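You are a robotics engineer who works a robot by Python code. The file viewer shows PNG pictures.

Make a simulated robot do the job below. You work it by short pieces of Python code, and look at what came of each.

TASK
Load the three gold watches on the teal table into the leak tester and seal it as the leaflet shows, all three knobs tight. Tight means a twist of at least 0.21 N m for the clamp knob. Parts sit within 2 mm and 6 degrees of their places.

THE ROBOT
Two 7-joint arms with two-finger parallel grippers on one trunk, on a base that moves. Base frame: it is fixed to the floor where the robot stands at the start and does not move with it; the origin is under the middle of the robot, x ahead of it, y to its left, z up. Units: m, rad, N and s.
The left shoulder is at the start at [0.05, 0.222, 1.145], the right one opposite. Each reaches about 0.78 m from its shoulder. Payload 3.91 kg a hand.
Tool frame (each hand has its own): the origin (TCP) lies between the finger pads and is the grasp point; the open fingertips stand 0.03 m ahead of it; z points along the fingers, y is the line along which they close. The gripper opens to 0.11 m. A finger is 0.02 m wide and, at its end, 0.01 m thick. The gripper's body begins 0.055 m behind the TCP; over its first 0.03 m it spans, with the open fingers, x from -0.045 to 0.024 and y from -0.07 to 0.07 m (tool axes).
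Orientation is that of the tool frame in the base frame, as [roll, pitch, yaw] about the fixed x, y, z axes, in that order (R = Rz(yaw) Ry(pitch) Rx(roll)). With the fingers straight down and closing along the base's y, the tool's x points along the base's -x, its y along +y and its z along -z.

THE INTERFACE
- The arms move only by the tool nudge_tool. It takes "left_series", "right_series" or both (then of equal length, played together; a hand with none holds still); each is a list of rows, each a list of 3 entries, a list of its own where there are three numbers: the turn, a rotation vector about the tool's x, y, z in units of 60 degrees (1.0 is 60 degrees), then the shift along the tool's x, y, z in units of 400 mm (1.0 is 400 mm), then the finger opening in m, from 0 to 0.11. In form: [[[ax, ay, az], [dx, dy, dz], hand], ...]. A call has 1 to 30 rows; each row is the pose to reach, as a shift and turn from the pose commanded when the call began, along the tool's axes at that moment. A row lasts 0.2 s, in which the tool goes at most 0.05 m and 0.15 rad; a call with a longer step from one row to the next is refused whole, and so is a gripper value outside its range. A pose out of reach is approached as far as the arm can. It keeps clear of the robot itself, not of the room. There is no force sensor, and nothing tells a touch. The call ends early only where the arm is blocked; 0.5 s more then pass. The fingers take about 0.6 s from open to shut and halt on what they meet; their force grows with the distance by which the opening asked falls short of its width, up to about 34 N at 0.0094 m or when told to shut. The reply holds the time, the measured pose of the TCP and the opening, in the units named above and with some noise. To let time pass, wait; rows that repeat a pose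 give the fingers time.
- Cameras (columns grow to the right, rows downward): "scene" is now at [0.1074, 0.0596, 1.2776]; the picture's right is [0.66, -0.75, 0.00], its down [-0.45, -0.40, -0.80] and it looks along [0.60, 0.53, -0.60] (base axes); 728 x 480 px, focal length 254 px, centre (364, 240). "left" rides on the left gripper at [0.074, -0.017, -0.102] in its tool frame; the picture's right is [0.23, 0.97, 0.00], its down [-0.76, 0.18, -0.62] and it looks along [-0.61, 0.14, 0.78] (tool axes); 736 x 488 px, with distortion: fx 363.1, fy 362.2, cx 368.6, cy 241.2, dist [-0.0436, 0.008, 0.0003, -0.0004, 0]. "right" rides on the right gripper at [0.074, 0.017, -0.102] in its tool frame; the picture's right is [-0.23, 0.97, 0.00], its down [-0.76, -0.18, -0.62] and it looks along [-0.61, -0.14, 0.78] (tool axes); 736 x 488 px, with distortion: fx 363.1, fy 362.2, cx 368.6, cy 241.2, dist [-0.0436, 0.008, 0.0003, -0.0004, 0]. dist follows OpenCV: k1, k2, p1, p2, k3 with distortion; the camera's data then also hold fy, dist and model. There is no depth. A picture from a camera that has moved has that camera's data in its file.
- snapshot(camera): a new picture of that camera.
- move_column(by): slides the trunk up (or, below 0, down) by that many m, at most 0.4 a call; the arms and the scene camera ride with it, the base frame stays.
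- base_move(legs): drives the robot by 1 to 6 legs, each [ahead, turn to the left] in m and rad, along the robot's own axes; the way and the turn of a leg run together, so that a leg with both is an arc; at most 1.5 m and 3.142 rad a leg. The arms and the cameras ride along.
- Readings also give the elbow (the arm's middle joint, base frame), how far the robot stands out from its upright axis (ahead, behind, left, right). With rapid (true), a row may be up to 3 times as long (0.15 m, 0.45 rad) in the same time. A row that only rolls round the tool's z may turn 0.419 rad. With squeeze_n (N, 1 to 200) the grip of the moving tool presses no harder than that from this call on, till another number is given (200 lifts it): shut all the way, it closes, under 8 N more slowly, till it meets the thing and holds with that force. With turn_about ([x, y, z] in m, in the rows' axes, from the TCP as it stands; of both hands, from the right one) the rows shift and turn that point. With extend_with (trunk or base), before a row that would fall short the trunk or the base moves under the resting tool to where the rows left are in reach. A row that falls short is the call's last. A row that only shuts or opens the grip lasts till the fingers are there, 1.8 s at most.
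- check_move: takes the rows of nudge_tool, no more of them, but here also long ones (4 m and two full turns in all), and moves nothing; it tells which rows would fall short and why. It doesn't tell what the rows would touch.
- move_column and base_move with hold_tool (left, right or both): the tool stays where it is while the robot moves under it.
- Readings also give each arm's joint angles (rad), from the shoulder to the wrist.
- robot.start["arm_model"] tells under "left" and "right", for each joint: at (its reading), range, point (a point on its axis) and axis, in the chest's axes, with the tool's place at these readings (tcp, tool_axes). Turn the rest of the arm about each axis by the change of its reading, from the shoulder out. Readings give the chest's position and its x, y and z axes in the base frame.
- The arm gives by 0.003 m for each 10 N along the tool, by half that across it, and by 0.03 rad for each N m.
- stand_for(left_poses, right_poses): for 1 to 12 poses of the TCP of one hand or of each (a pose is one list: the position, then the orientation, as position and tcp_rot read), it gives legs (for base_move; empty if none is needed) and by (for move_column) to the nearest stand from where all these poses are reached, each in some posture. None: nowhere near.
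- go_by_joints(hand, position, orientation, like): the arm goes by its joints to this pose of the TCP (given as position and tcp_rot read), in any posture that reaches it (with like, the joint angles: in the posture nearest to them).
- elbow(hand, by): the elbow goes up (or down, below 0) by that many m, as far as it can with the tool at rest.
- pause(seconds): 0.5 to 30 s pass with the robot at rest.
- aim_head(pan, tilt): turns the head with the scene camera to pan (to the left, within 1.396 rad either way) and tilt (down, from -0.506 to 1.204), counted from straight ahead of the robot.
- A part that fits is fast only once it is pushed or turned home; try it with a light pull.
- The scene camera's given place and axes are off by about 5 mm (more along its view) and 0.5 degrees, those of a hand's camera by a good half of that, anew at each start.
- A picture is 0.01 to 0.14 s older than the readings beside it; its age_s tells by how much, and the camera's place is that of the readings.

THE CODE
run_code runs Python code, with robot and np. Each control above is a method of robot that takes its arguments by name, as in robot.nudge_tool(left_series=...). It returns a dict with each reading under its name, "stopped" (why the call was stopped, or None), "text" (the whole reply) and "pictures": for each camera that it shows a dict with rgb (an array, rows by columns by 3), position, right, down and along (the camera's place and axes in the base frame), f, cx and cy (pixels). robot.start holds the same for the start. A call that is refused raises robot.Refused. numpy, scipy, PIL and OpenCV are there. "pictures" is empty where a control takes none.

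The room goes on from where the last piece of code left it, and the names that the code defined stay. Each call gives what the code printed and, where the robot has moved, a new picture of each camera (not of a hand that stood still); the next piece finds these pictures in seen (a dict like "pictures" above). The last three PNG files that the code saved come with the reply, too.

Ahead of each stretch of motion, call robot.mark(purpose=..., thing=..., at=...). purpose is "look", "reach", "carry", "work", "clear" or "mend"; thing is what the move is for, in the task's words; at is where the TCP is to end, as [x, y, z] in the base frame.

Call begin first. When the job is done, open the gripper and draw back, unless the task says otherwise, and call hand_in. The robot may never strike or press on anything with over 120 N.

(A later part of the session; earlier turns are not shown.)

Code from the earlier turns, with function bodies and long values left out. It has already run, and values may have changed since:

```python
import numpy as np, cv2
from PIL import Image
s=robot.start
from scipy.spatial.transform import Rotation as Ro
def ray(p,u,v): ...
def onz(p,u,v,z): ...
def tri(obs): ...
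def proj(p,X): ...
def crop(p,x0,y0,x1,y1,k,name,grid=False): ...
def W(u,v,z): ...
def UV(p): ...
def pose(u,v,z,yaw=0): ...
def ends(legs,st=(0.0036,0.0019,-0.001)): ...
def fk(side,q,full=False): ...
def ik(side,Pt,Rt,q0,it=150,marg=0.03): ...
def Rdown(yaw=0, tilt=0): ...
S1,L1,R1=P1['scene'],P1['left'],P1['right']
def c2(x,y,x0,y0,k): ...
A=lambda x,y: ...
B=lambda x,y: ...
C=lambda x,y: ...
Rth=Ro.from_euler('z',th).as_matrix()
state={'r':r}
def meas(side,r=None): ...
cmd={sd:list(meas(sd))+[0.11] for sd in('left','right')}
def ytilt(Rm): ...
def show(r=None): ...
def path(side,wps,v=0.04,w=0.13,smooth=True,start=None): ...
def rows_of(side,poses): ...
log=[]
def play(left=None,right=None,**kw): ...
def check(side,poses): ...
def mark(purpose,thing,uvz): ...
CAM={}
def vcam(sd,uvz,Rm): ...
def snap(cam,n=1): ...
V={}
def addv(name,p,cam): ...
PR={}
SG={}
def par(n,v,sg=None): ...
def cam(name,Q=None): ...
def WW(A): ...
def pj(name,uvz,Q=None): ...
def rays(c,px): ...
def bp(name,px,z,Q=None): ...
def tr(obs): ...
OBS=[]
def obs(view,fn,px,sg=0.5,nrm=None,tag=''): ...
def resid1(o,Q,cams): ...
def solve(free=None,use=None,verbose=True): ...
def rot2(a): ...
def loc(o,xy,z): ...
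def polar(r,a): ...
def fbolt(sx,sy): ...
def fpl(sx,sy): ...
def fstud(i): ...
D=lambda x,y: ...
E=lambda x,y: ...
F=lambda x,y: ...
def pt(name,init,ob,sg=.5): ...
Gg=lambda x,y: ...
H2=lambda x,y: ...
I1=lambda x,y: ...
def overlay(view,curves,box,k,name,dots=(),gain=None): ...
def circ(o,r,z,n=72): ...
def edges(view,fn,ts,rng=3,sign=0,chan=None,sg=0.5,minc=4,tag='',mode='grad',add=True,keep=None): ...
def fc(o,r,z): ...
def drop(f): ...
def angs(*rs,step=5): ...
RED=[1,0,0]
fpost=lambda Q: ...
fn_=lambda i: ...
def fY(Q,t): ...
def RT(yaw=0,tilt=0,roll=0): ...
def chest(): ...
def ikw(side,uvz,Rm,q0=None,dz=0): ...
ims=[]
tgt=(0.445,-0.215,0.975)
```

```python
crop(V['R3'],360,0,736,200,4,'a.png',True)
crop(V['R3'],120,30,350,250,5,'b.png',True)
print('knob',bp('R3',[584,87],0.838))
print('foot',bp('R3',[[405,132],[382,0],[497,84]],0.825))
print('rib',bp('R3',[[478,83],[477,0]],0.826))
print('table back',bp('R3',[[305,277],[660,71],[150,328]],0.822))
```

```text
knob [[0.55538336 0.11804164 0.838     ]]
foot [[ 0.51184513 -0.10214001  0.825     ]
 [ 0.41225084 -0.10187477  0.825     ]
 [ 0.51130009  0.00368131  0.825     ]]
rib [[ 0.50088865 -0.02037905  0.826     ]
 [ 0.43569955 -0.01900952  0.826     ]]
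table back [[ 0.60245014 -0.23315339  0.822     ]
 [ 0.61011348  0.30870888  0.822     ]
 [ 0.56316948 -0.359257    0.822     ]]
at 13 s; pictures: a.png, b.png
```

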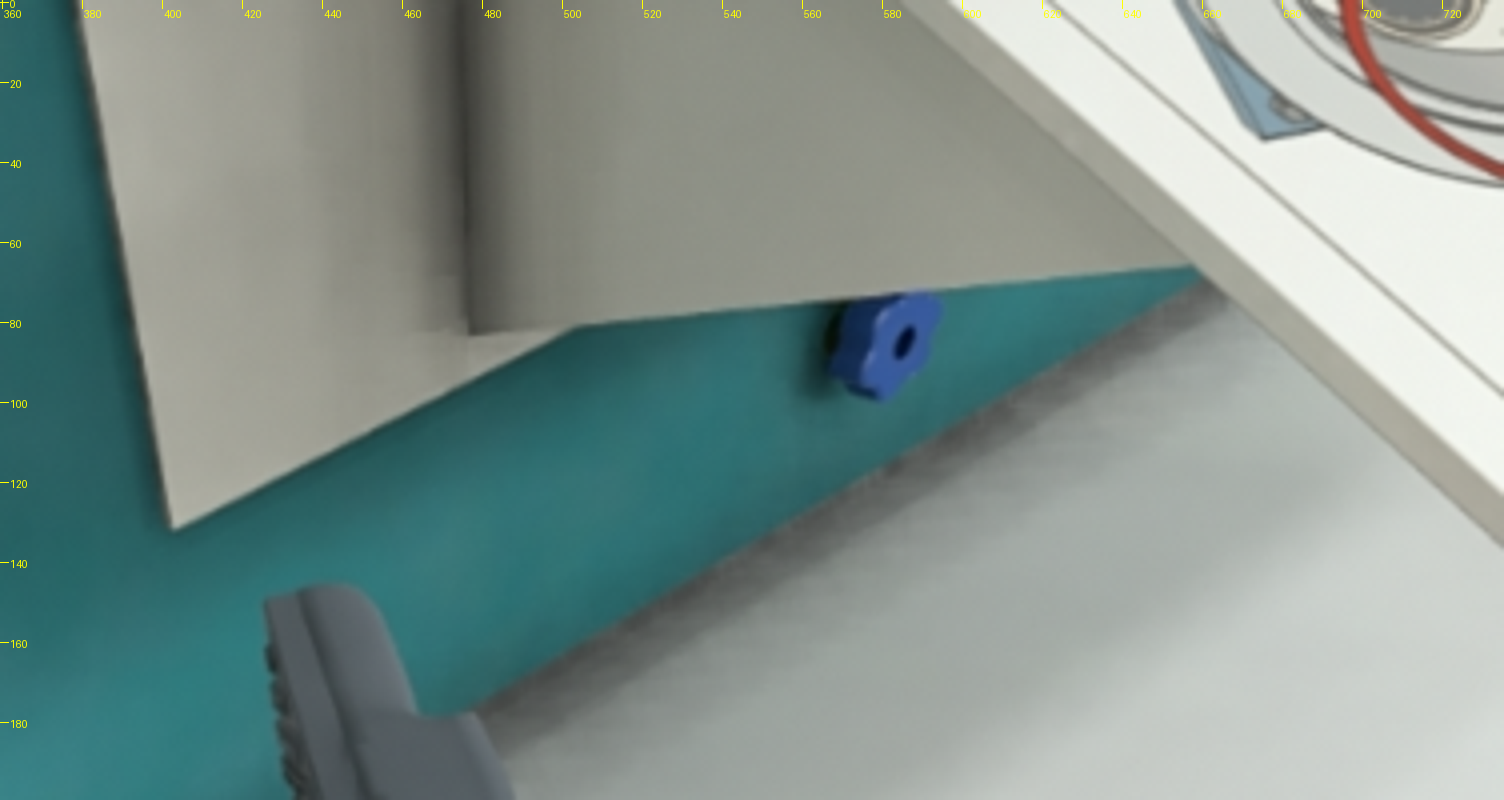

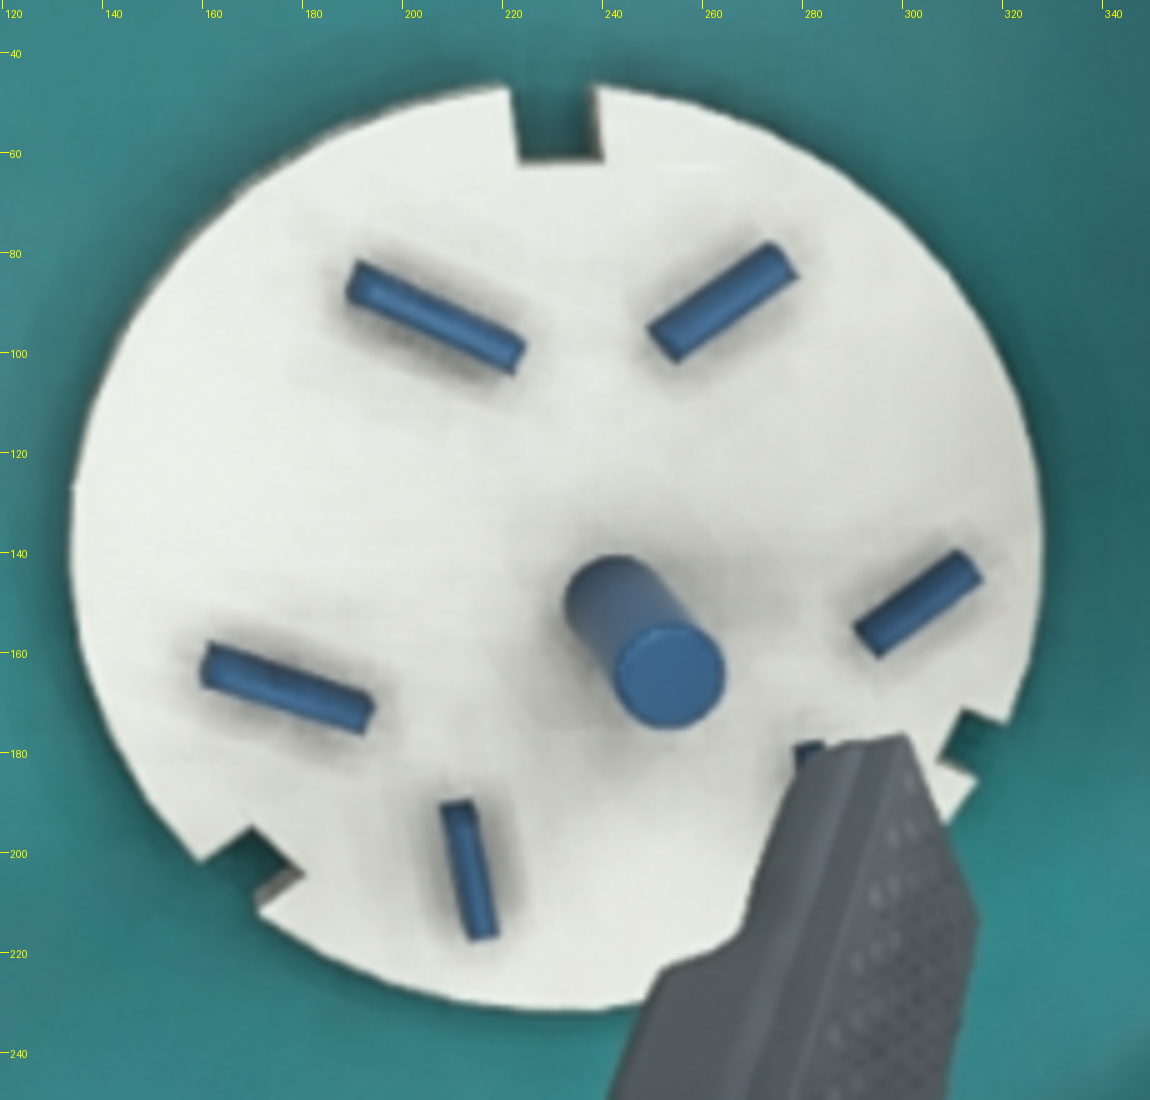

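```python
r0=robot.snapshot(camera='right');print({k:v for k,v in r0.items() if k!='pictures'})
for i in range(3):
    r=robot.pause(seconds=0.5);p=robot.snapshot(camera='right')['pictures']['right']
    tp,Rm=meas('right',r);print(r['t'],tp,r['right_tcp_rot'],p['position'],p['along'],(Rm.T@(p['position']-tp)).round(4),r['right_joint angles'],r['chest position'],r['right_gripper_width'])
def two(views,box,k,name,g=0.6):
    ims=[]
    for v in views:
        x0,y0,x1,y1=box;im=(255*(V[v]['rgb']/255.)**g).astype(np.uint8);crop(im,x0,y0,x1,y1,k,'t.png',10);ims.append(np.array(Image.open('t.png')))
    import os;os.remove('t.png')
    Image.fromarray(np.vstack(ims)).save(name)
two(['R1','R3'],(200,165,330,240),9,'a.png')
two(['R1','R3'],(410,120,550,200),9,'b.png')
```

```text
{'stopped': None, 'text': 'taken', 'taken': ''}
13.2 [0.8824 0.4385 0.975 ] [2.623, 0.089, -2.752] [0.8194 0.3745 1.0669] [ 0.5185  0.5006 -0.6932] [ 0.0741  0.0184 -0.1034] [1.524, 0.733, -1.48, 0.885, -1.161, 1.36, -2.89] [0.215, 0.3654, 1.143] 0.0498
13.8 [0.8823 0.4385 0.9751] [2.623, 0.089, -2.752] [0.8194 0.3745 1.067 ] [ 0.5187  0.5005 -0.6931] [ 0.074   0.0183 -0.1034] [1.524, 0.735, -1.48, 0.885, -1.161, 1.36, -2.89] [0.215, 0.3654, 1.143] 0.0498
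14.3 [0.8824 0.4384 0.9751] [2.623, 0.089, -2.752] [0.8194 0.3745 1.067 ] [ 0.5187  0.5004 -0.6932] [ 0.0741  0.0184 -0.1033] [1.524, 0.735, -1.48, 0.885, -1.161, 1.36, -2.89] [0.215, 0.3654, 1.143] 0.0498
at 14 s; pictures: scene, a.png, b.png
```

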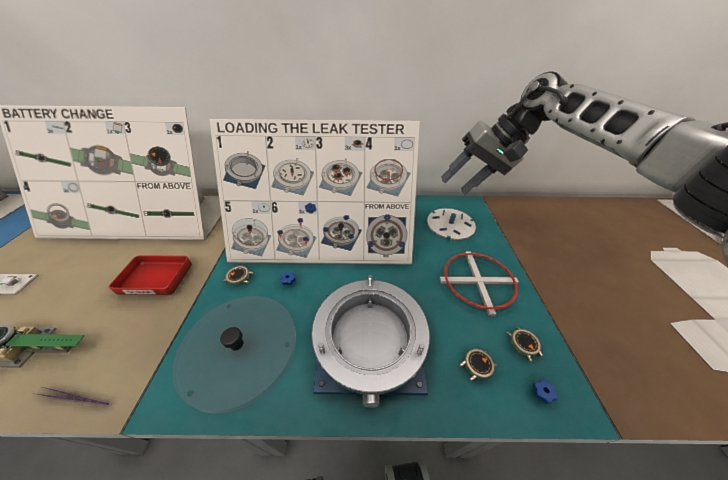

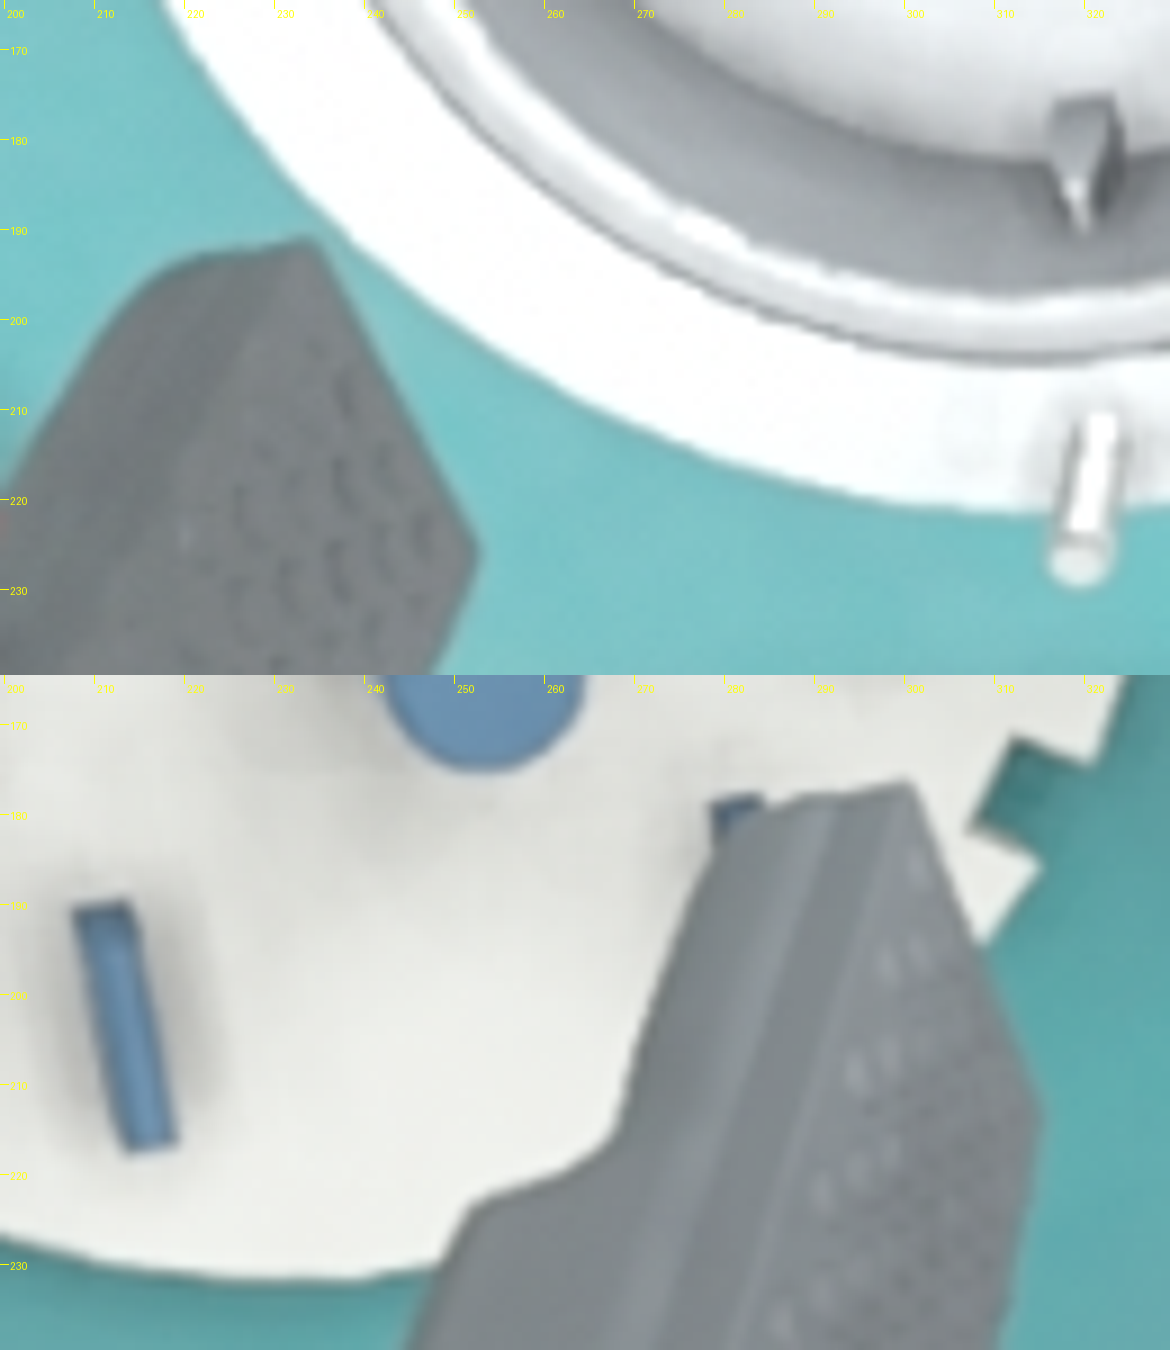

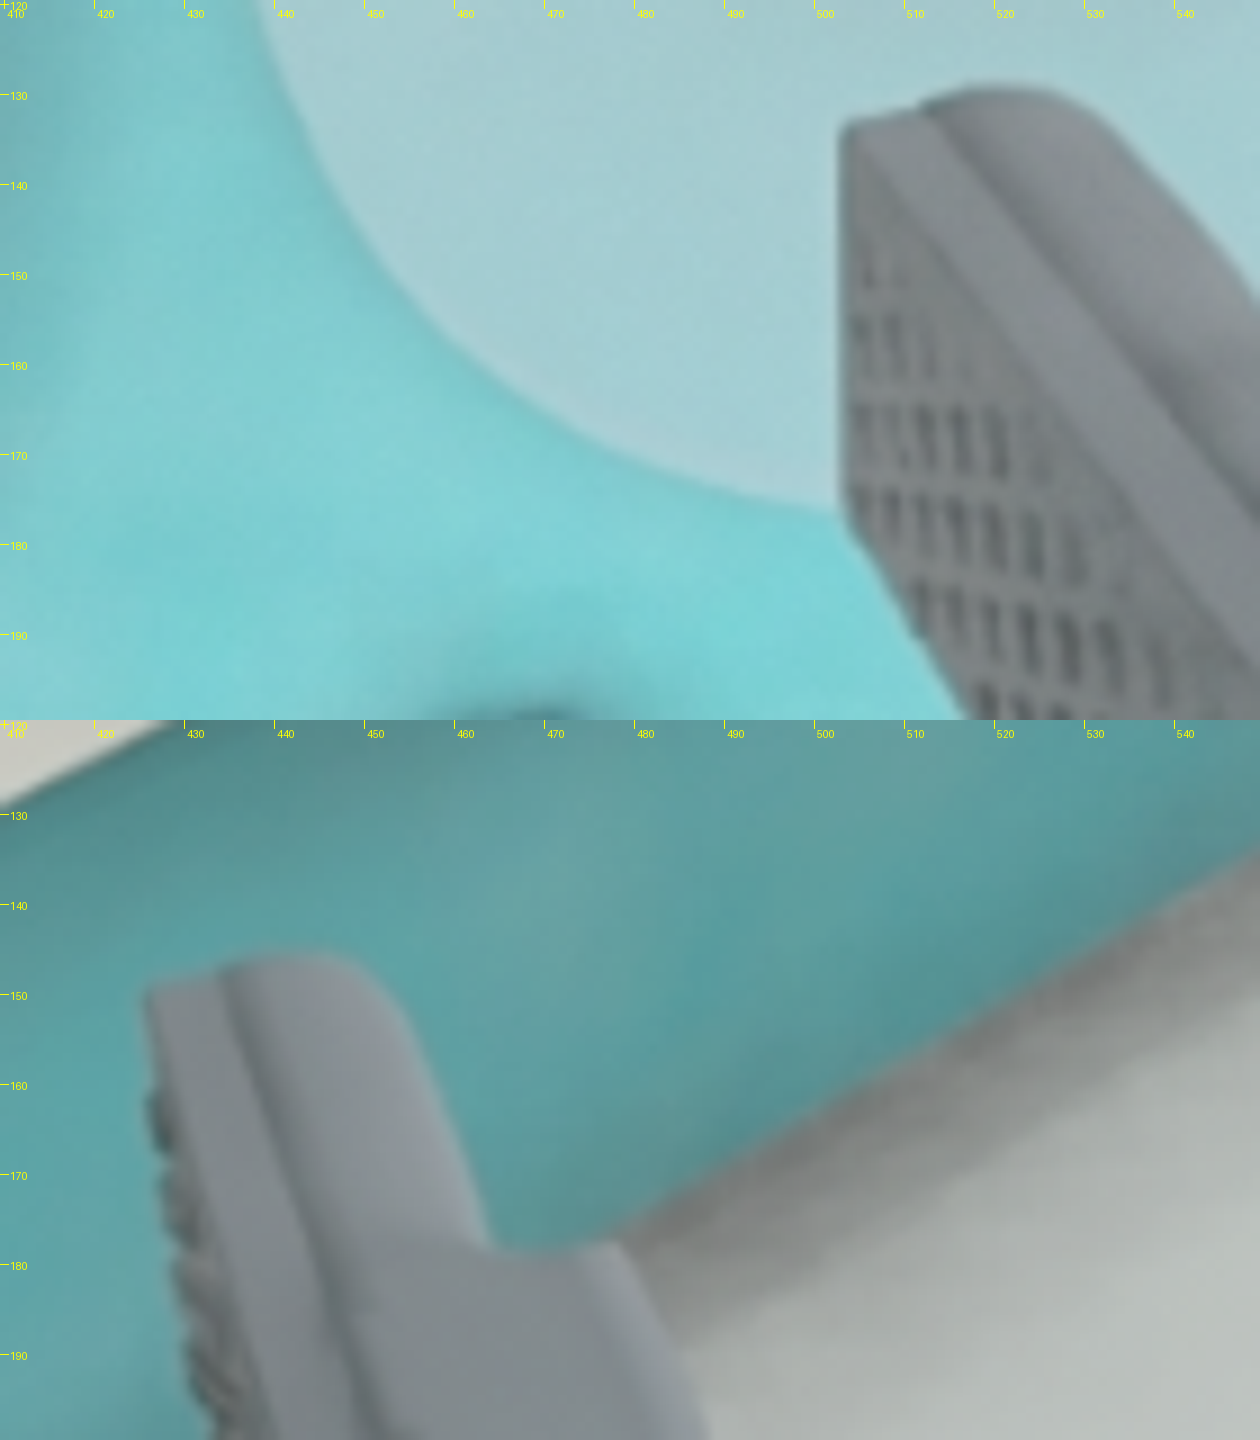

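```python
def camM(p):
    M=np.array([p['right'],p['down'],p['along']]).T;U_,_,Vt=np.linalg.svd(M);return U_@Vt
r1=dict(right_position=[0.4368,0.5347,1.0982],right_tcp_rot=[3.141,-0.001,-2.579],left_position=[0.2373,0.6425,1.1496],left_tcp_rot=[3.141,0.001,-2.58])
Rs={'left':[],'right':[]}
for v,rr,sd in[('R0',s,'right'),('R1',r1,'right'),('R2',log[0],'right'),('R3',log[1],'right'),('L0',s,'left'),('L1',r1,'left')]:
    tp,Rm=meas(sd,rr);M=Rm.T@camM(V[v]);Rs[sd].append(M);print(v,(Rm.T@(V[v]['position']-tp)).round(4),M[:,2].round(4),M[:,0].round(4))
print(p['position']-V['R3']['position'],p['along']-V['R3']['along'])
```

```text
R0 [ 0.0739  0.0184 -0.1031] [-0.6068 -0.1445  0.7816] [-0.2294  0.9733  0.0019]
R1 [ 0.0736  0.0166 -0.102 ] [-0.6085 -0.1416  0.7808] [-0.2266  0.974  -0.    ]
R2 [ 0.074   0.0187 -0.1026] [-0.6088 -0.1392  0.781 ] [-0.2259  0.9741 -0.0025]
R3 [ 0.0758  0.0185 -0.1038] [-0.6072 -0.1416  0.7818] [-2.276e-01  9.737e-01 -4.000e-04]
L0 [ 0.074  -0.017  -0.1037] [-0.6057  0.1422  0.7829] [ 0.2285  0.9735 -0.    ]
L1 [ 0.072  -0.0166 -0.1028] [-0.606   0.1422  0.7827] [2.296e-01 9.733e-01 9.000e-04]
[0.0014 0.001  0.0002] [ 0.0025 -0.0044 -0.0013]
at 14 s; pictures: none, as the robot has not moved
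```

```python
addv('R3b',snap('right',3),'right')
def shift(a,b,box):
    x0,y0,x1,y1=box;A_=cv2.cvtColor(a['rgb'][y0:y1,x0:x1],cv2.COLOR_RGB2GRAY).astype(np.float32);B_=cv2.cvtColor(b['rgb'][y0:y1,x0:x1],cv2.COLOR_RGB2GRAY).astype(np.float32)
    w=np.eye(2,3,dtype=np.float32);cc,w=cv2.findTransformECC(A_,B_,w,cv2.MOTION_TRANSLATION,(3,100,1e-6),None,3);return w[:,2]
for box,X in[((170,60,300,170),[.4645,-.2296,.827]),((560,60,610,110),[.555,.118,.838]),((380,100,420,140),[.512,-.102,.825])]:
    print(shift(V['R3'],V['R3b'],box),pj('R3b',X)-pj('R3',X))
print(log[1]['right_position'],log[1]['right_tcp_rot'],log[1]['robot x, y, heading'],log[1]['chest position'],log[1]['chest axes']);print(r['text'])
print(V['R3']['age_s'],V['R3b']['age_s'])
for n in('S1','S2','S3'):print(V[n]['position'],V[n]['along'],V[n]['right'])
p=snap('scene');print(p['position'],p['along'],p['right'])
addv('S3b',snap('scene',3),'scene')
for a,b in[('S1','S2'),('S2','S3'),('S3','S3b')]:
    for box,X in[((450,325,560,410),[.1,-.25,.83]),((165,290,300,420),[.13,.22,.83])]:
        print(a,b,shift(V[a],V[b],box),pj(b,X)-pj(a,X))
```

```text
[ 1.2589982 -2.012056 ] [[ 0.33922639 -2.94407387]]
[ 1.4525247 -2.0374024] [[ 2.58238805 -2.36316282]]
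[ 1.0861694 -1.8977112] [[ 1.18217408 -2.50825246]]
[0.882, 0.4389, 0.9747] [2.619, 0.088, -2.747] [0.2168, 0.3658, 0.564] [0.215, 0.3654, 1.143] [[0.8453, 0.5343, 0.0], [-0.5343, 0.8453, 0.0], [0.0, 0.0, 1.0]]
t: 14.3
left_position: [0.2373, 0.6425, 1.1496]
left_tcp_rot: [3.141, 0.001, -2.58]
left_gripper_width: 0.1101
left_joint angles: [0.276, 2.119, 0.674, 2.48, -0.492, 1.62, -2.079]
left_elbow: [-0.0161, 0.7714, 1.3057]
right_position: [0.8824, 0.4384, 0.9751]
right_tcp_rot: [2.623, 0.089, -2.752]
right_gripper_width: 0.0498
right_joint angles: [1.524, 0.735, -1.48, 0.885, -1.161, 1.36, -2.89]
right_elbow: [0.671, 0.1731, 1.133]
trunk travel left (down, up): [-0.387, 0.096]
robot x, y, heading: [0.2168, 0.3658, 0.564]
stands out: [0.639, 0.293, 0.537, 0.467]
chest position: [0.215, 0.3654, 1.143]
chest axes: [[0.8453, 0.5343, 0.0], [-0.5343, 0.8453, 0.0], [0.0, 0.0, 1.0]]
head pan, tilt: [-0.122, 0.752]
0.037 0.038
[0.3268 0.4224 1.2678] [ 0.6603  0.3126 -0.6829] [ 0.4279 -0.9038  0.    ]
[0.3268 0.4224 1.2687] [ 0.6603  0.3125 -0.6829] [ 0.4278 -0.9039  0.    ]
[0.3267 0.4224 1.2663] [ 0.6603  0.3124 -0.6829] [ 0.4277 -0.9039  0.    ]
[0.3268 0.4224 1.2663] [ 0.6603  0.3125 -0.6829] [ 0.4278 -0.9039  0.    ]
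S1 S2 [-0.26851782  0.23341298] [[-0.0475918   0.30494212]]
S1 S2 [0.1959154  0.13584165] [[0.32450936 0.2758278 ]]
S2 S3 [ 0.6245371 -0.5810688] [[ 0.46928382 -0.66284933]]
S2 S3 [-0.53093296 -0.5785146 ] [[-0.55957377 -0.63787878]]
S3 S3b [-0.02638722 -0.02045327] [[0.02259743 0.07268864]]
S3 S3b [-0.0158818   0.01391264] [[-0.02271797  0.04821624]]
at 14 s; pictures: none, as the robot has not moved
```

```python
for sd in('left','right'):
    M=Ro.from_matrix(Rs[sd]).mean().as_matrix();CAM[sd]=(np.array([.074,-.017 if sd=='left' else .0178,-.1028]),M)
def toolview(name,src):
    p=dict(V[src]);o,M=CAM[p['cam']];M=Rth@M
    p.update(position=WW(o)[0],right=M[:,0],down=M[:,1],along=M[:,2]);V[name]=p
toolview('FR','R1');toolview('FL','L1')
NS=np.array([.0005]*3+[.0013]*3)
for n in list(SG):
    if n.startswith('n_'): SG[n]=(np.zeros(6),NS)
def obs(view,fn,px,sg=0.5,nrm=None,tag=''):
    OBS.append((view,fn,np.atleast_2d(np.array(px,float)),nrm,sg,tag))
    if 'n_'+view not in PR: par('n_'+view,np.zeros(6),NS)
par('fing',[0.009,0.0,0.03],np.array([.002,.0005,.0007]))
def ff(sx,sy,w): return lambda Q:np.array([[sx*Q['fing'][0],sy*(w/2+Q['fing'][1]),Q['fing'][2]]])
J1=lambda x,y:c2(x,y,200,165,9);J2=lambda x,y:c2(x,y,410,120,9)
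obs('FR',ff(1,-1,.1101),J1(314,235),tag='f');obs('FR',ff(-1,-1,.1101),J1(482,550),tag='f')
obs('FR',ff(1,-1,.0498),J1(912,778-675),tag='f');obs('FR',ff(-1,-1,.0498),J1(1047,1112-675),tag='f')
obs('FR',ff(1,1,.1101),J2(838,120),tag='f');obs('FR',ff(-1,1,.1101),J2(840,520),.9,tag='f')
obs('FR',ff(1,1,.0498),J2(141,987-720),tag='f')
K3=lambda x,y:np.array(c2(x,y,120,30,5))+[1.25,-2.0]
par('hn',0.005)
fnc=lambda i,sg_:(lambda Q:loc(Q['Y']+[0,0,i*2*np.pi/3],[Q['rn'][0],sg_*Q['hn'][0]],Q['zY'][0]))
obs('R3b',fpost,K3(669,676),tag='post')
print([ (i,g,pj('R3b',fnc(i,g)(PR)).round(0)) for i in range(3) for g in(-1,1)])
print(K3(518,166),K3(605,163),K3(252,826),K3(305,874),K3(962,708),K3(936,762))
crop(V['L1'],190,115,250,185,12,'a.png',10);crop(V['L1'],480,180,550,245,12,'b.png',10)
```

```text
[(0, -1, array([[241.,  58.]])), (0, 1, array([[223.,  58.]])), (1, -1, array([[170., 192.]])), (1, 1, array([[181., 202.]])), (2, -1, array([[307., 179.]])), (2, 1, array([[313., 168.]]))]
[224.35  60.7 ] [241.75  60.1 ] [171.15 192.7 ] [181.75 202.3 ] [313.15 169.1 ] [307.95 179.9 ]
at 14 s; pictures: a.png, b.png
```

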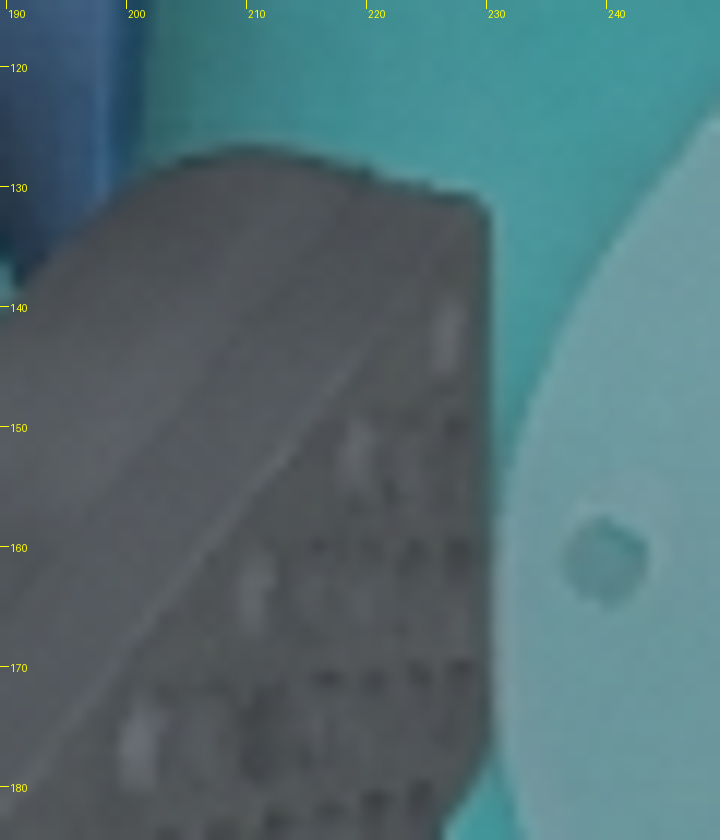

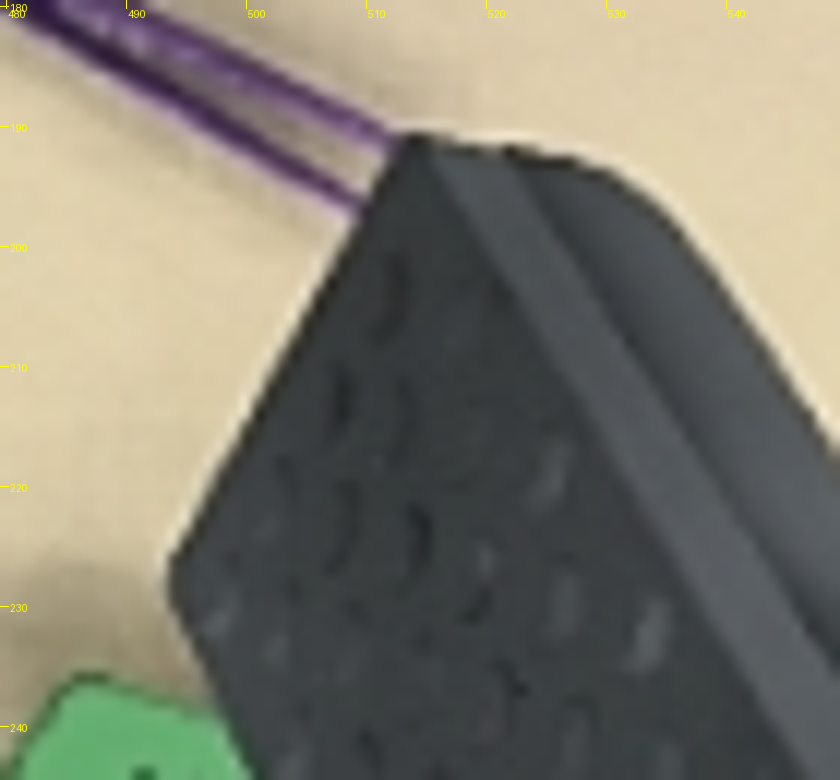

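```python
for (i,g),p in zip([(0,1),(0,-1),(1,-1),(1,1),(2,1),(2,-1)],[K3(518,166),K3(605,163),K3(252,826),K3(305,874),K3(962,708),K3(936,762)]): obs('R3b',fnc(i,g),p,tag='n')
obs('FL',ff(1,-1,.1101),c2(492,198,190,115,12),tag='f');obs('FL',ff(-1,-1,.1101),c2(494,752,190,115,12),.9,tag='f')
obs('FL',ff(1,1,.1101),c2(405,128,480,180,12),tag='f');obs('FL',ff(-1,1,.1101),c2(162,585,480,180,12),tag='f')
FIX=('zt','rgo')
def allfree(): return [n for n in PR if n not in FIX]
solve(free=allfree(),verbose=[])
edges('R3b',fY,angs((12,108),(132,190),(252,348)),3,chan=RED,tag='Y')
edges('S3b',fY,angs((12,108),(132,228),(252,348)),2,chan=RED,tag='Y')
edges('S3b',fc('T','rfl','zfl'),angs((10,160),(200,350)),2,chan=RED,tag='fl')
pt('foot',[.512,-.102,.825],[('R3b',*(np.array(c2(171,531,360,0,4))+[1.1,-1.9]))])
drop(lambda o:o[5]=='foot');PR.pop('foot')
solve(free=allfree());
print(bp('R3b',[np.array(c2(904,343,360,0,4))+[1.45,-2.0]],PR['k1'][2]))
# rails in the tray frame
def toloc(o,X): return (np.atleast_2d(X)[:,:2]-o[:2])@rot2(o[2])
rail=[(355,283),(519,359),(663,343),(785,262),(207,667),(367,717),(868,638),(970,565),(458,812),(484,938)]
for h in (.002,.004):
    X=toloc(PR['Y'],bp('R3b',[K3(*p) for p in rail],PR['zY'][0]+h))
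    for a,b in zip(X[::2],X[1::2]):
        m=(a+b)/2;d=b-a;an=np.arctan2(m[1],m[0]);k=np.round((an-np.pi/3)/(2*np.pi/3));ax=np.pi/3+k*2*np.pi/3
        print(h,'ax',round(np.degrees(ax)),'ends',(a@rot2(ax)*1e3).round(1),(b@rot2(ax)*1e3).round(1))
```

```text
m_scene [ 0.001  -0.0001  0.0043 -0.0147  0.0054 -0.0029] +- [0.0015 0.0015 0.0011 0.0023 0.0023 0.0023]
m_left [-0.0018  0.0001  0.0062 -0.0003 -0.004   0.005 ] +- [0.0006 0.0007 0.0008 0.0021 0.0017 0.0015]
m_right [ 0.0004  0.001  -0.0013 -0.0006 -0.0008  0.001 ] +- [0.0006 0.0007 0.0008 0.0021 0.002  0.0015]
T [ 0.1457 -0.0082 -0.0036] +- [0.0009 0.0007 0.002 ]
zpl [0.8278] +- [0.0014]
hpl [0.0875] +- [0.0003]
bolt [0.0761 0.8303] +- [0.0002 0.0013]
stud [0.0863 0.8908] +- [0.0003 0.0011]
zfl [0.865] +- [0.0012]
rfl [0.0969] +- [0.0003]
rbo [0.065] +- [0.0002]
zfo [0.831] +- [0.0013]
k1 [ 0.0609 -0.2727  0.836 ] +- [0.0011 0.0016 0.0019]
k2 [0.2703 0.1638 0.8375] +- [0.0023 0.001  0.0027]
lidk [0.1293 0.2209 0.8624] +- [0.0012 0.001  0.002 ]
leafBR [ 0.3211 -0.1059  0.8232] +- [0.0043 0.0017 0.0046]
Y [ 0.4661 -0.2308  2.8038] +- [0.001  0.0008 0.0032]
rY [0.0631] +- [0.0002]
zY [0.8254] +- [0.001]
zpost [0.852] +- [0.001]
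rn [0.0549] +- [0.0002]
fing [0.0097 0.0009 0.0296] +- [0.0001 0.0002 0.0006]
hn [0.0049] +- [0.0001]
rms px 0.27 worst [('S2', 'leafBR', 0.82), ('L1', 's', 0.63), ('S2', 's', 0.57), ('FR', 'f', 0.55), ('R1', 'leafBR', 0.48), ('S0', 'fl', 0.48)]
[[0.5544295  0.11768307 0.83599812]]
0.002 ax 60 ends [ 43.5 -24.6] [ 23.9 -24.6]
0.002 ax -60 ends [25.1 24.7] [43.9 24.3]
0.002 ax 60 ends [43.5 25.6] [24.3 25.4]
0.002 ax -60 ends [ 25.5 -25. ] [ 44.  -25.3]
0.002 ax 180 ends [ 25.4 -24.9] [ 45.4 -24.7]
0.004 ax 60 ends [ 43.9 -24.8] [ 24.4 -24.9]
0.004 ax -60 ends [24.9 25.4] [43.6 24.9]
0.004 ax 60 ends [43.9 25. ] [24.8 24.8]
0.004 ax -60 ends [ 25.3 -24. ] [ 43.6 -24.2]
0.004 ax 180 ends [ 24.4 -25.2] [ 44.3 -24.9]
at 14 s; pictures: none, as the robot has not moved
```

```python
def tcp_for(point,Rm,d): return tuple(np.array(point)-d*(Rth.T@Rm)[:,2])
def rest(t=0.5):
    state['r']=robot.pause(seconds=t);return state['r']
REL={'left':[],'right':[]}
def look(name,sd,n=3,wait=0.5):
    if wait: rest(wait)
    addv(name,snap(sd,n),sd);V[name]['r']={k:v for k,v in state['r'].items() if k!='pictures'}
    if sd!='scene':
        tp,Rm=meas(sd);o=Rm.T@(V[name]['position']-tp);dr=Ro.from_matrix(Rm.T@camM(V[name])@CAM[sd][1].T).as_rotvec();REL[sd].append(np.r_[o,dr])
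        print(name,'cam offset',o.round(4),dr.round(4))
def toolpose(name):
    """tool pose (uvz, R in table axes) implied by the picture's camera"""
    p=V[name];o,M=CAM[p['cam']];Rm=camM(p)@M.T;return UV(p['position']-Rm@o),Rth.T@Rm
Rg=RT(-0.1,0.15)
g=tcp_for((PR['Y'][0],PR['Y'][1],0.8425),Rg,0.0205);print(g)
pp=path('right',[((g[0]-0.004,g[1]+0.002,g[2]+0.05),RT(-0.09,0.145,0.06),0.04),((g[0],g[1],g[2]+0.028),Rg,0.036),(g,Rg,0.036)],v=0.025)
print(len(pp),check('right',pp))
mark('reach','the watch tray',g)
r=play(right=pp);look('R4','right');show()
```

```text
(np.float64(0.4630598786209251), np.float64(-0.2304515059059288), np.float64(0.8627698070976889))
7 every row is in reach
R4 cam offset [ 0.0743  0.0181 -0.1013] [ 0.0002 -0.0007  0.0014]
left uvz [-0.0511  0.2419  1.1496] yaw,tilt,roll [0.124 0.001 0.001] w 0.1101 err mm [0. 0. 0.] rot [0. 0. 0.] q [0.276, 2.119, 0.674, 2.48, -0.492, 1.62, -2.079]
right uvz [ 0.4648 -0.231   0.8634] yaw,tilt,roll [-0.099  0.148  0.002] w 0.0361 err mm [ 1.8 -0.5  0.6] rot [0.002 0.002 0.001] q [1.463, 0.538, -1.735, 0.801, -1.557, 1.218, -2.632]
t 16.7 stopped None chest z 1.143
at 17 s; pictures: scene, right
```

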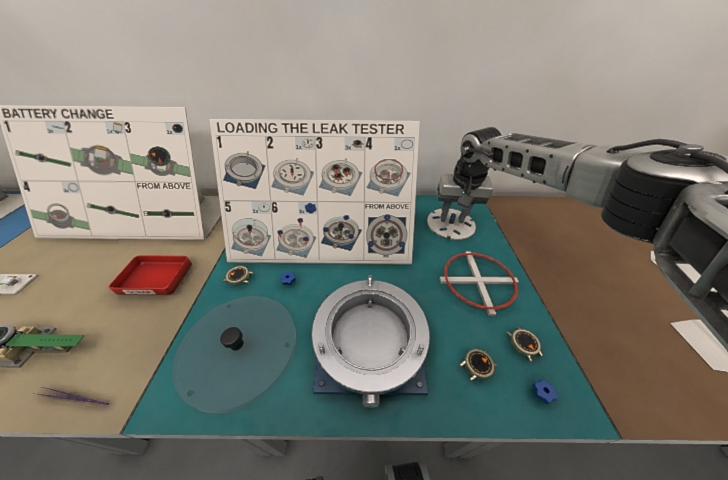

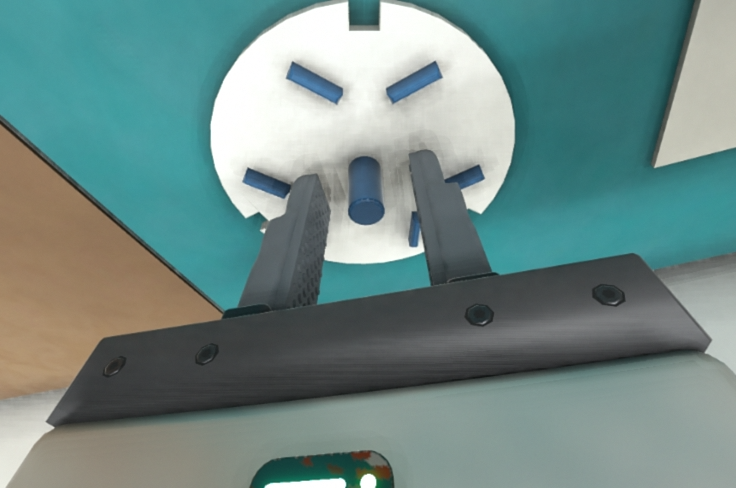

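```python
def pfit(view,fn,ts,rngs=(8,3),**kw):
    tag=kw.pop('tag')
    for rng in rngs:
        drop(lambda o:o[0]==view and o[5]==tag);edges(view,fn,ts,rng,tag=tag,**kw);solve(free=allfree(),verbose=False)
pfit('R4',fY,angs((15,108),(252,345)),chan=RED,tag='Y')
fpc=lambda Q,t:loc(Q['Y'],polar(0.006,t),Q['zpost'][0])
overlay('R4',[fY(PR,angs((0,360))),np.vstack([fnc(i,g_)(PR) for i in range(3) for g_ in(-1,1)]),fpc(PR,angs((0,360),step=15))],(200,0,530,280),4,'a.png');
print(toolpose('R4'),PR['Y'],PR['n_R4'],PR['zY'])
```

```text
(array([ 0.46477928, -0.23079787,  0.86196768]), array([[-0.9839221 ,  0.10064784,  0.1475375 ],
       [ 0.09977183,  0.99492084, -0.01334522],
       [-0.1481313 ,  0.00158943, -0.98896643]])) [ 0.46659053 -0.23111419  2.80374582] [ 7.79675653e-05 -2.85142229e-04 -2.12635262e-04  3.96281579e-04
  8.06689658e-05  2.43348253e-05] [0.82542657]
at 17 s; pictures: a.png
```

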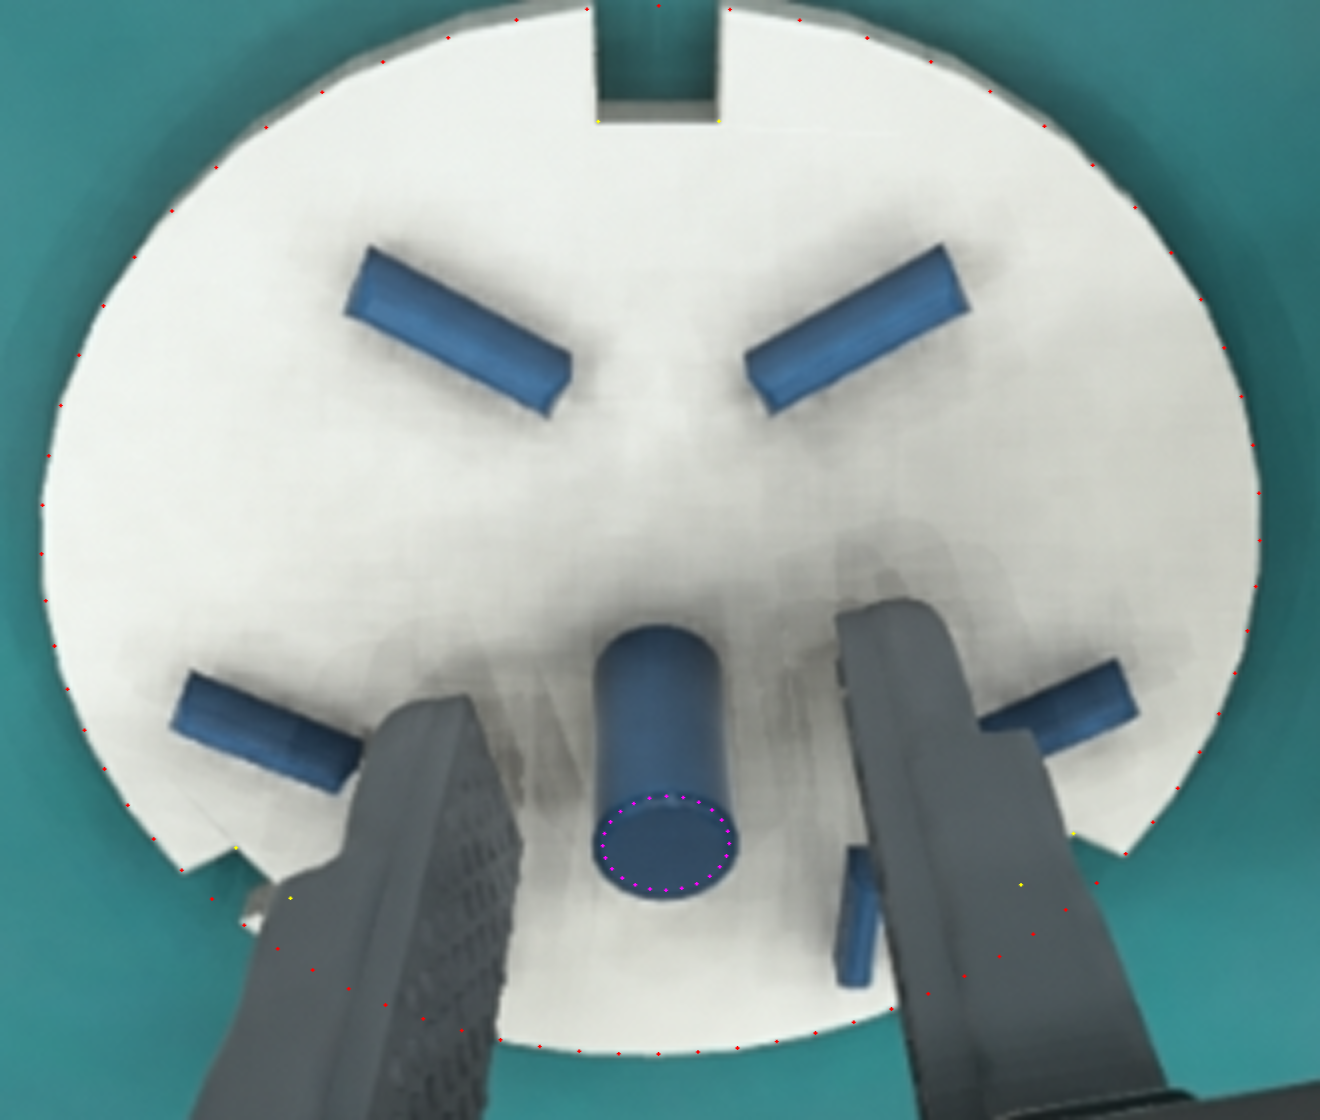

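```python
def grip(sd,w,**kw): return play(**{sd:[(cmd[sd][0],cmd[sd][1],w)]},**kw)
def moved(sd,pivot,dxyz,dyaw=0):
    """commanded pose turned by dyaw about the vertical through pivot (uvz), then shifted"""
    p=UV(cmd[sd][0]);Rz=Ro.from_euler('z',dyaw).as_matrix();pv=np.array(pivot,float)
    return tuple(pv+Rz@(p-pv)+np.array(dxyz)),Rz@cmd[sd][1]
r=grip('right',0.0,squeeze_n=30);print(r['right_gripper_width'])
Y=PR['Y'];T=PR['T'];dy=T[2]+2*np.pi/3-Y[2];piv=(Y[0],Y[1],0.8254)
def wp(u,v,dz,f): return (*moved('right',piv,(u-Y[0],v-Y[1],dz),dy*f),0.0)
wps=[wp(Y[0]-0.003,Y[1],0.025,0),wp(0.42,-0.228,0.07,0.1),wp(0.30,-0.185,0.09,0.45),wp(T[0]+0.02,T[1]-0.025,0.088,0.93),wp(T[0],T[1],0.075,1),wp(T[0],T[1],0.052,1)]
pp=path('right',wps,v=0.032);print(len(pp),check('right',pp))
mark('carry','the watch tray',wps[-1][0])
r=play(right=pp);look('R5','right');show()
```

```text
0.0127
16 every row is in reach
R5 cam offset [ 0.0744  0.0178 -0.1021] [0.0006 0.0009 0.0018]
left uvz [-0.0509  0.2419  1.1496] yaw,tilt,roll [0.124 0.001 0.001] w 0.1101 err mm [0.1 0.  0. ] rot [0. 0. 0.] q [0.274, 2.114, 0.668, 2.492, -0.499, 1.611, -2.075]
right uvz [ 0.1447 -0.0059  0.9149] yaw,tilt,roll [-0.81   0.15   0.003] w 0.0127 err mm [ 1.2 -0.5  0.1] rot [ 0.002 -0.002  0.002] q [1.644, 0.349, -1.801, 2.077, -1.681, 1.492, -0.468]
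t 21.9 stopped None chest z 1.1473
at 22 s; pictures: scene, right
```

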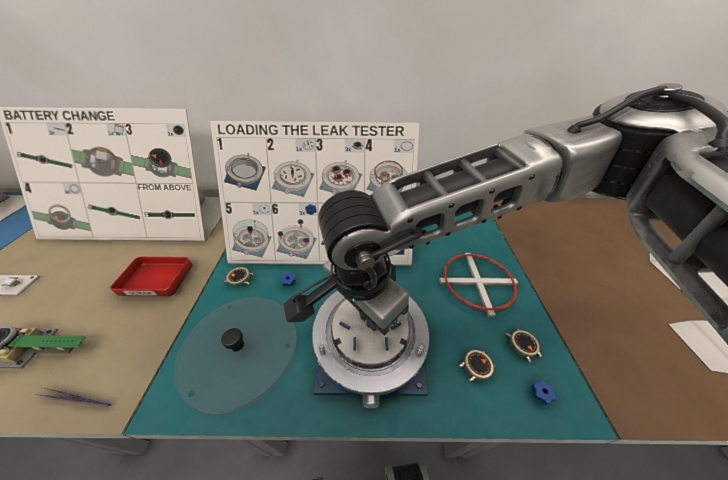

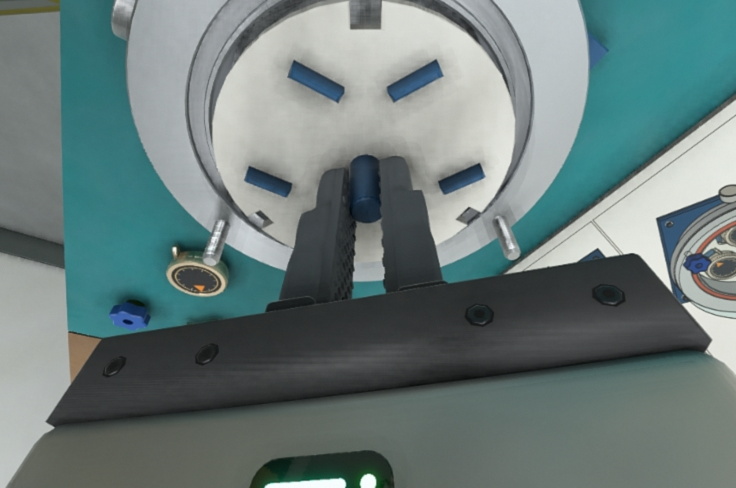

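```python
edges('R5',fc('T','rfl','zfl'),angs((20,80),(160,225),(290,350)),5,chan=RED,tag='fl')
edges('R5',fc('T','rfl','zfl'),angs((20,80),(160,225),(290,350)),5,chan=RED,add=False)
# tray in hand: its own pose, with tilt
par('Y5',[0.147,-0.0085,2.092]);par('zY5',0.877);par('tY5',[0,0],0.02)
def tilted(X,o,t): X=X.copy();X[:,2]+=(X[:,:2]-o[:2])@t;return X
fY5=lambda Q,t:tilted(loc(Q['Y5'],polar(Q['rY'][0],t),Q['zY5'][0]),Q['Y5'],Q['tY5'])
fn5=lambda i,g_:(lambda Q:tilted(loc(Q['Y5']+[0,0,i*2*np.pi/3],[Q['rn'][0],g_*Q['hn'][0]],Q['zY5'][0]),Q['Y5'],Q['tY5']))
solve(free=[n for n in allfree() if 'Y5' not in n],verbose=['T','n_R5'])
T=PR['T']
overlay('R5',[fY5(PR,angs((0,360))),np.vstack([fn5(i,g_)(PR) for i in range(3) for g_ in(-1,1)]),circ(T,PR['rfl'][0],PR['zfl'][0]),circ(T,PR['rbo'][0],PR['zfl'][0]),np.vstack([fstud(i)(PR) for i in range(3)]),circ(T,.0745,PR['zfl'][0])],(110,0,610,300),3,'a.png');
crop(V['R5'],195,185,295,275,10,'b.png',10);crop(V['R5'],440,185,540,275,10,'c.png',10)
print(shift(V['R4'],V['R5'],(280,50,450,110)))
```

```text
T [ 0.1456 -0.008  -0.0035] +- [0.0006 0.0005 0.0019]
n_R5 [ 0.0001  0.0002  0.0001 -0.0005  0.0002  0.0001] +- [0.0004 0.0004 0.0004 0.0012 0.0012 0.0013]
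rms px 0.26 worst [('S2', 'leafBR', 0.82), ('L1', 's', 0.64), ('S2', 's', 0.59), ('FR', 'f', 0.53), ('R1', 'leafBR', 0.48), ('S0', 'fl', 0.48)]
[ 0.6427905 -1.5145009]
at 22 s; pictures: a.png, b.png, c.png
```

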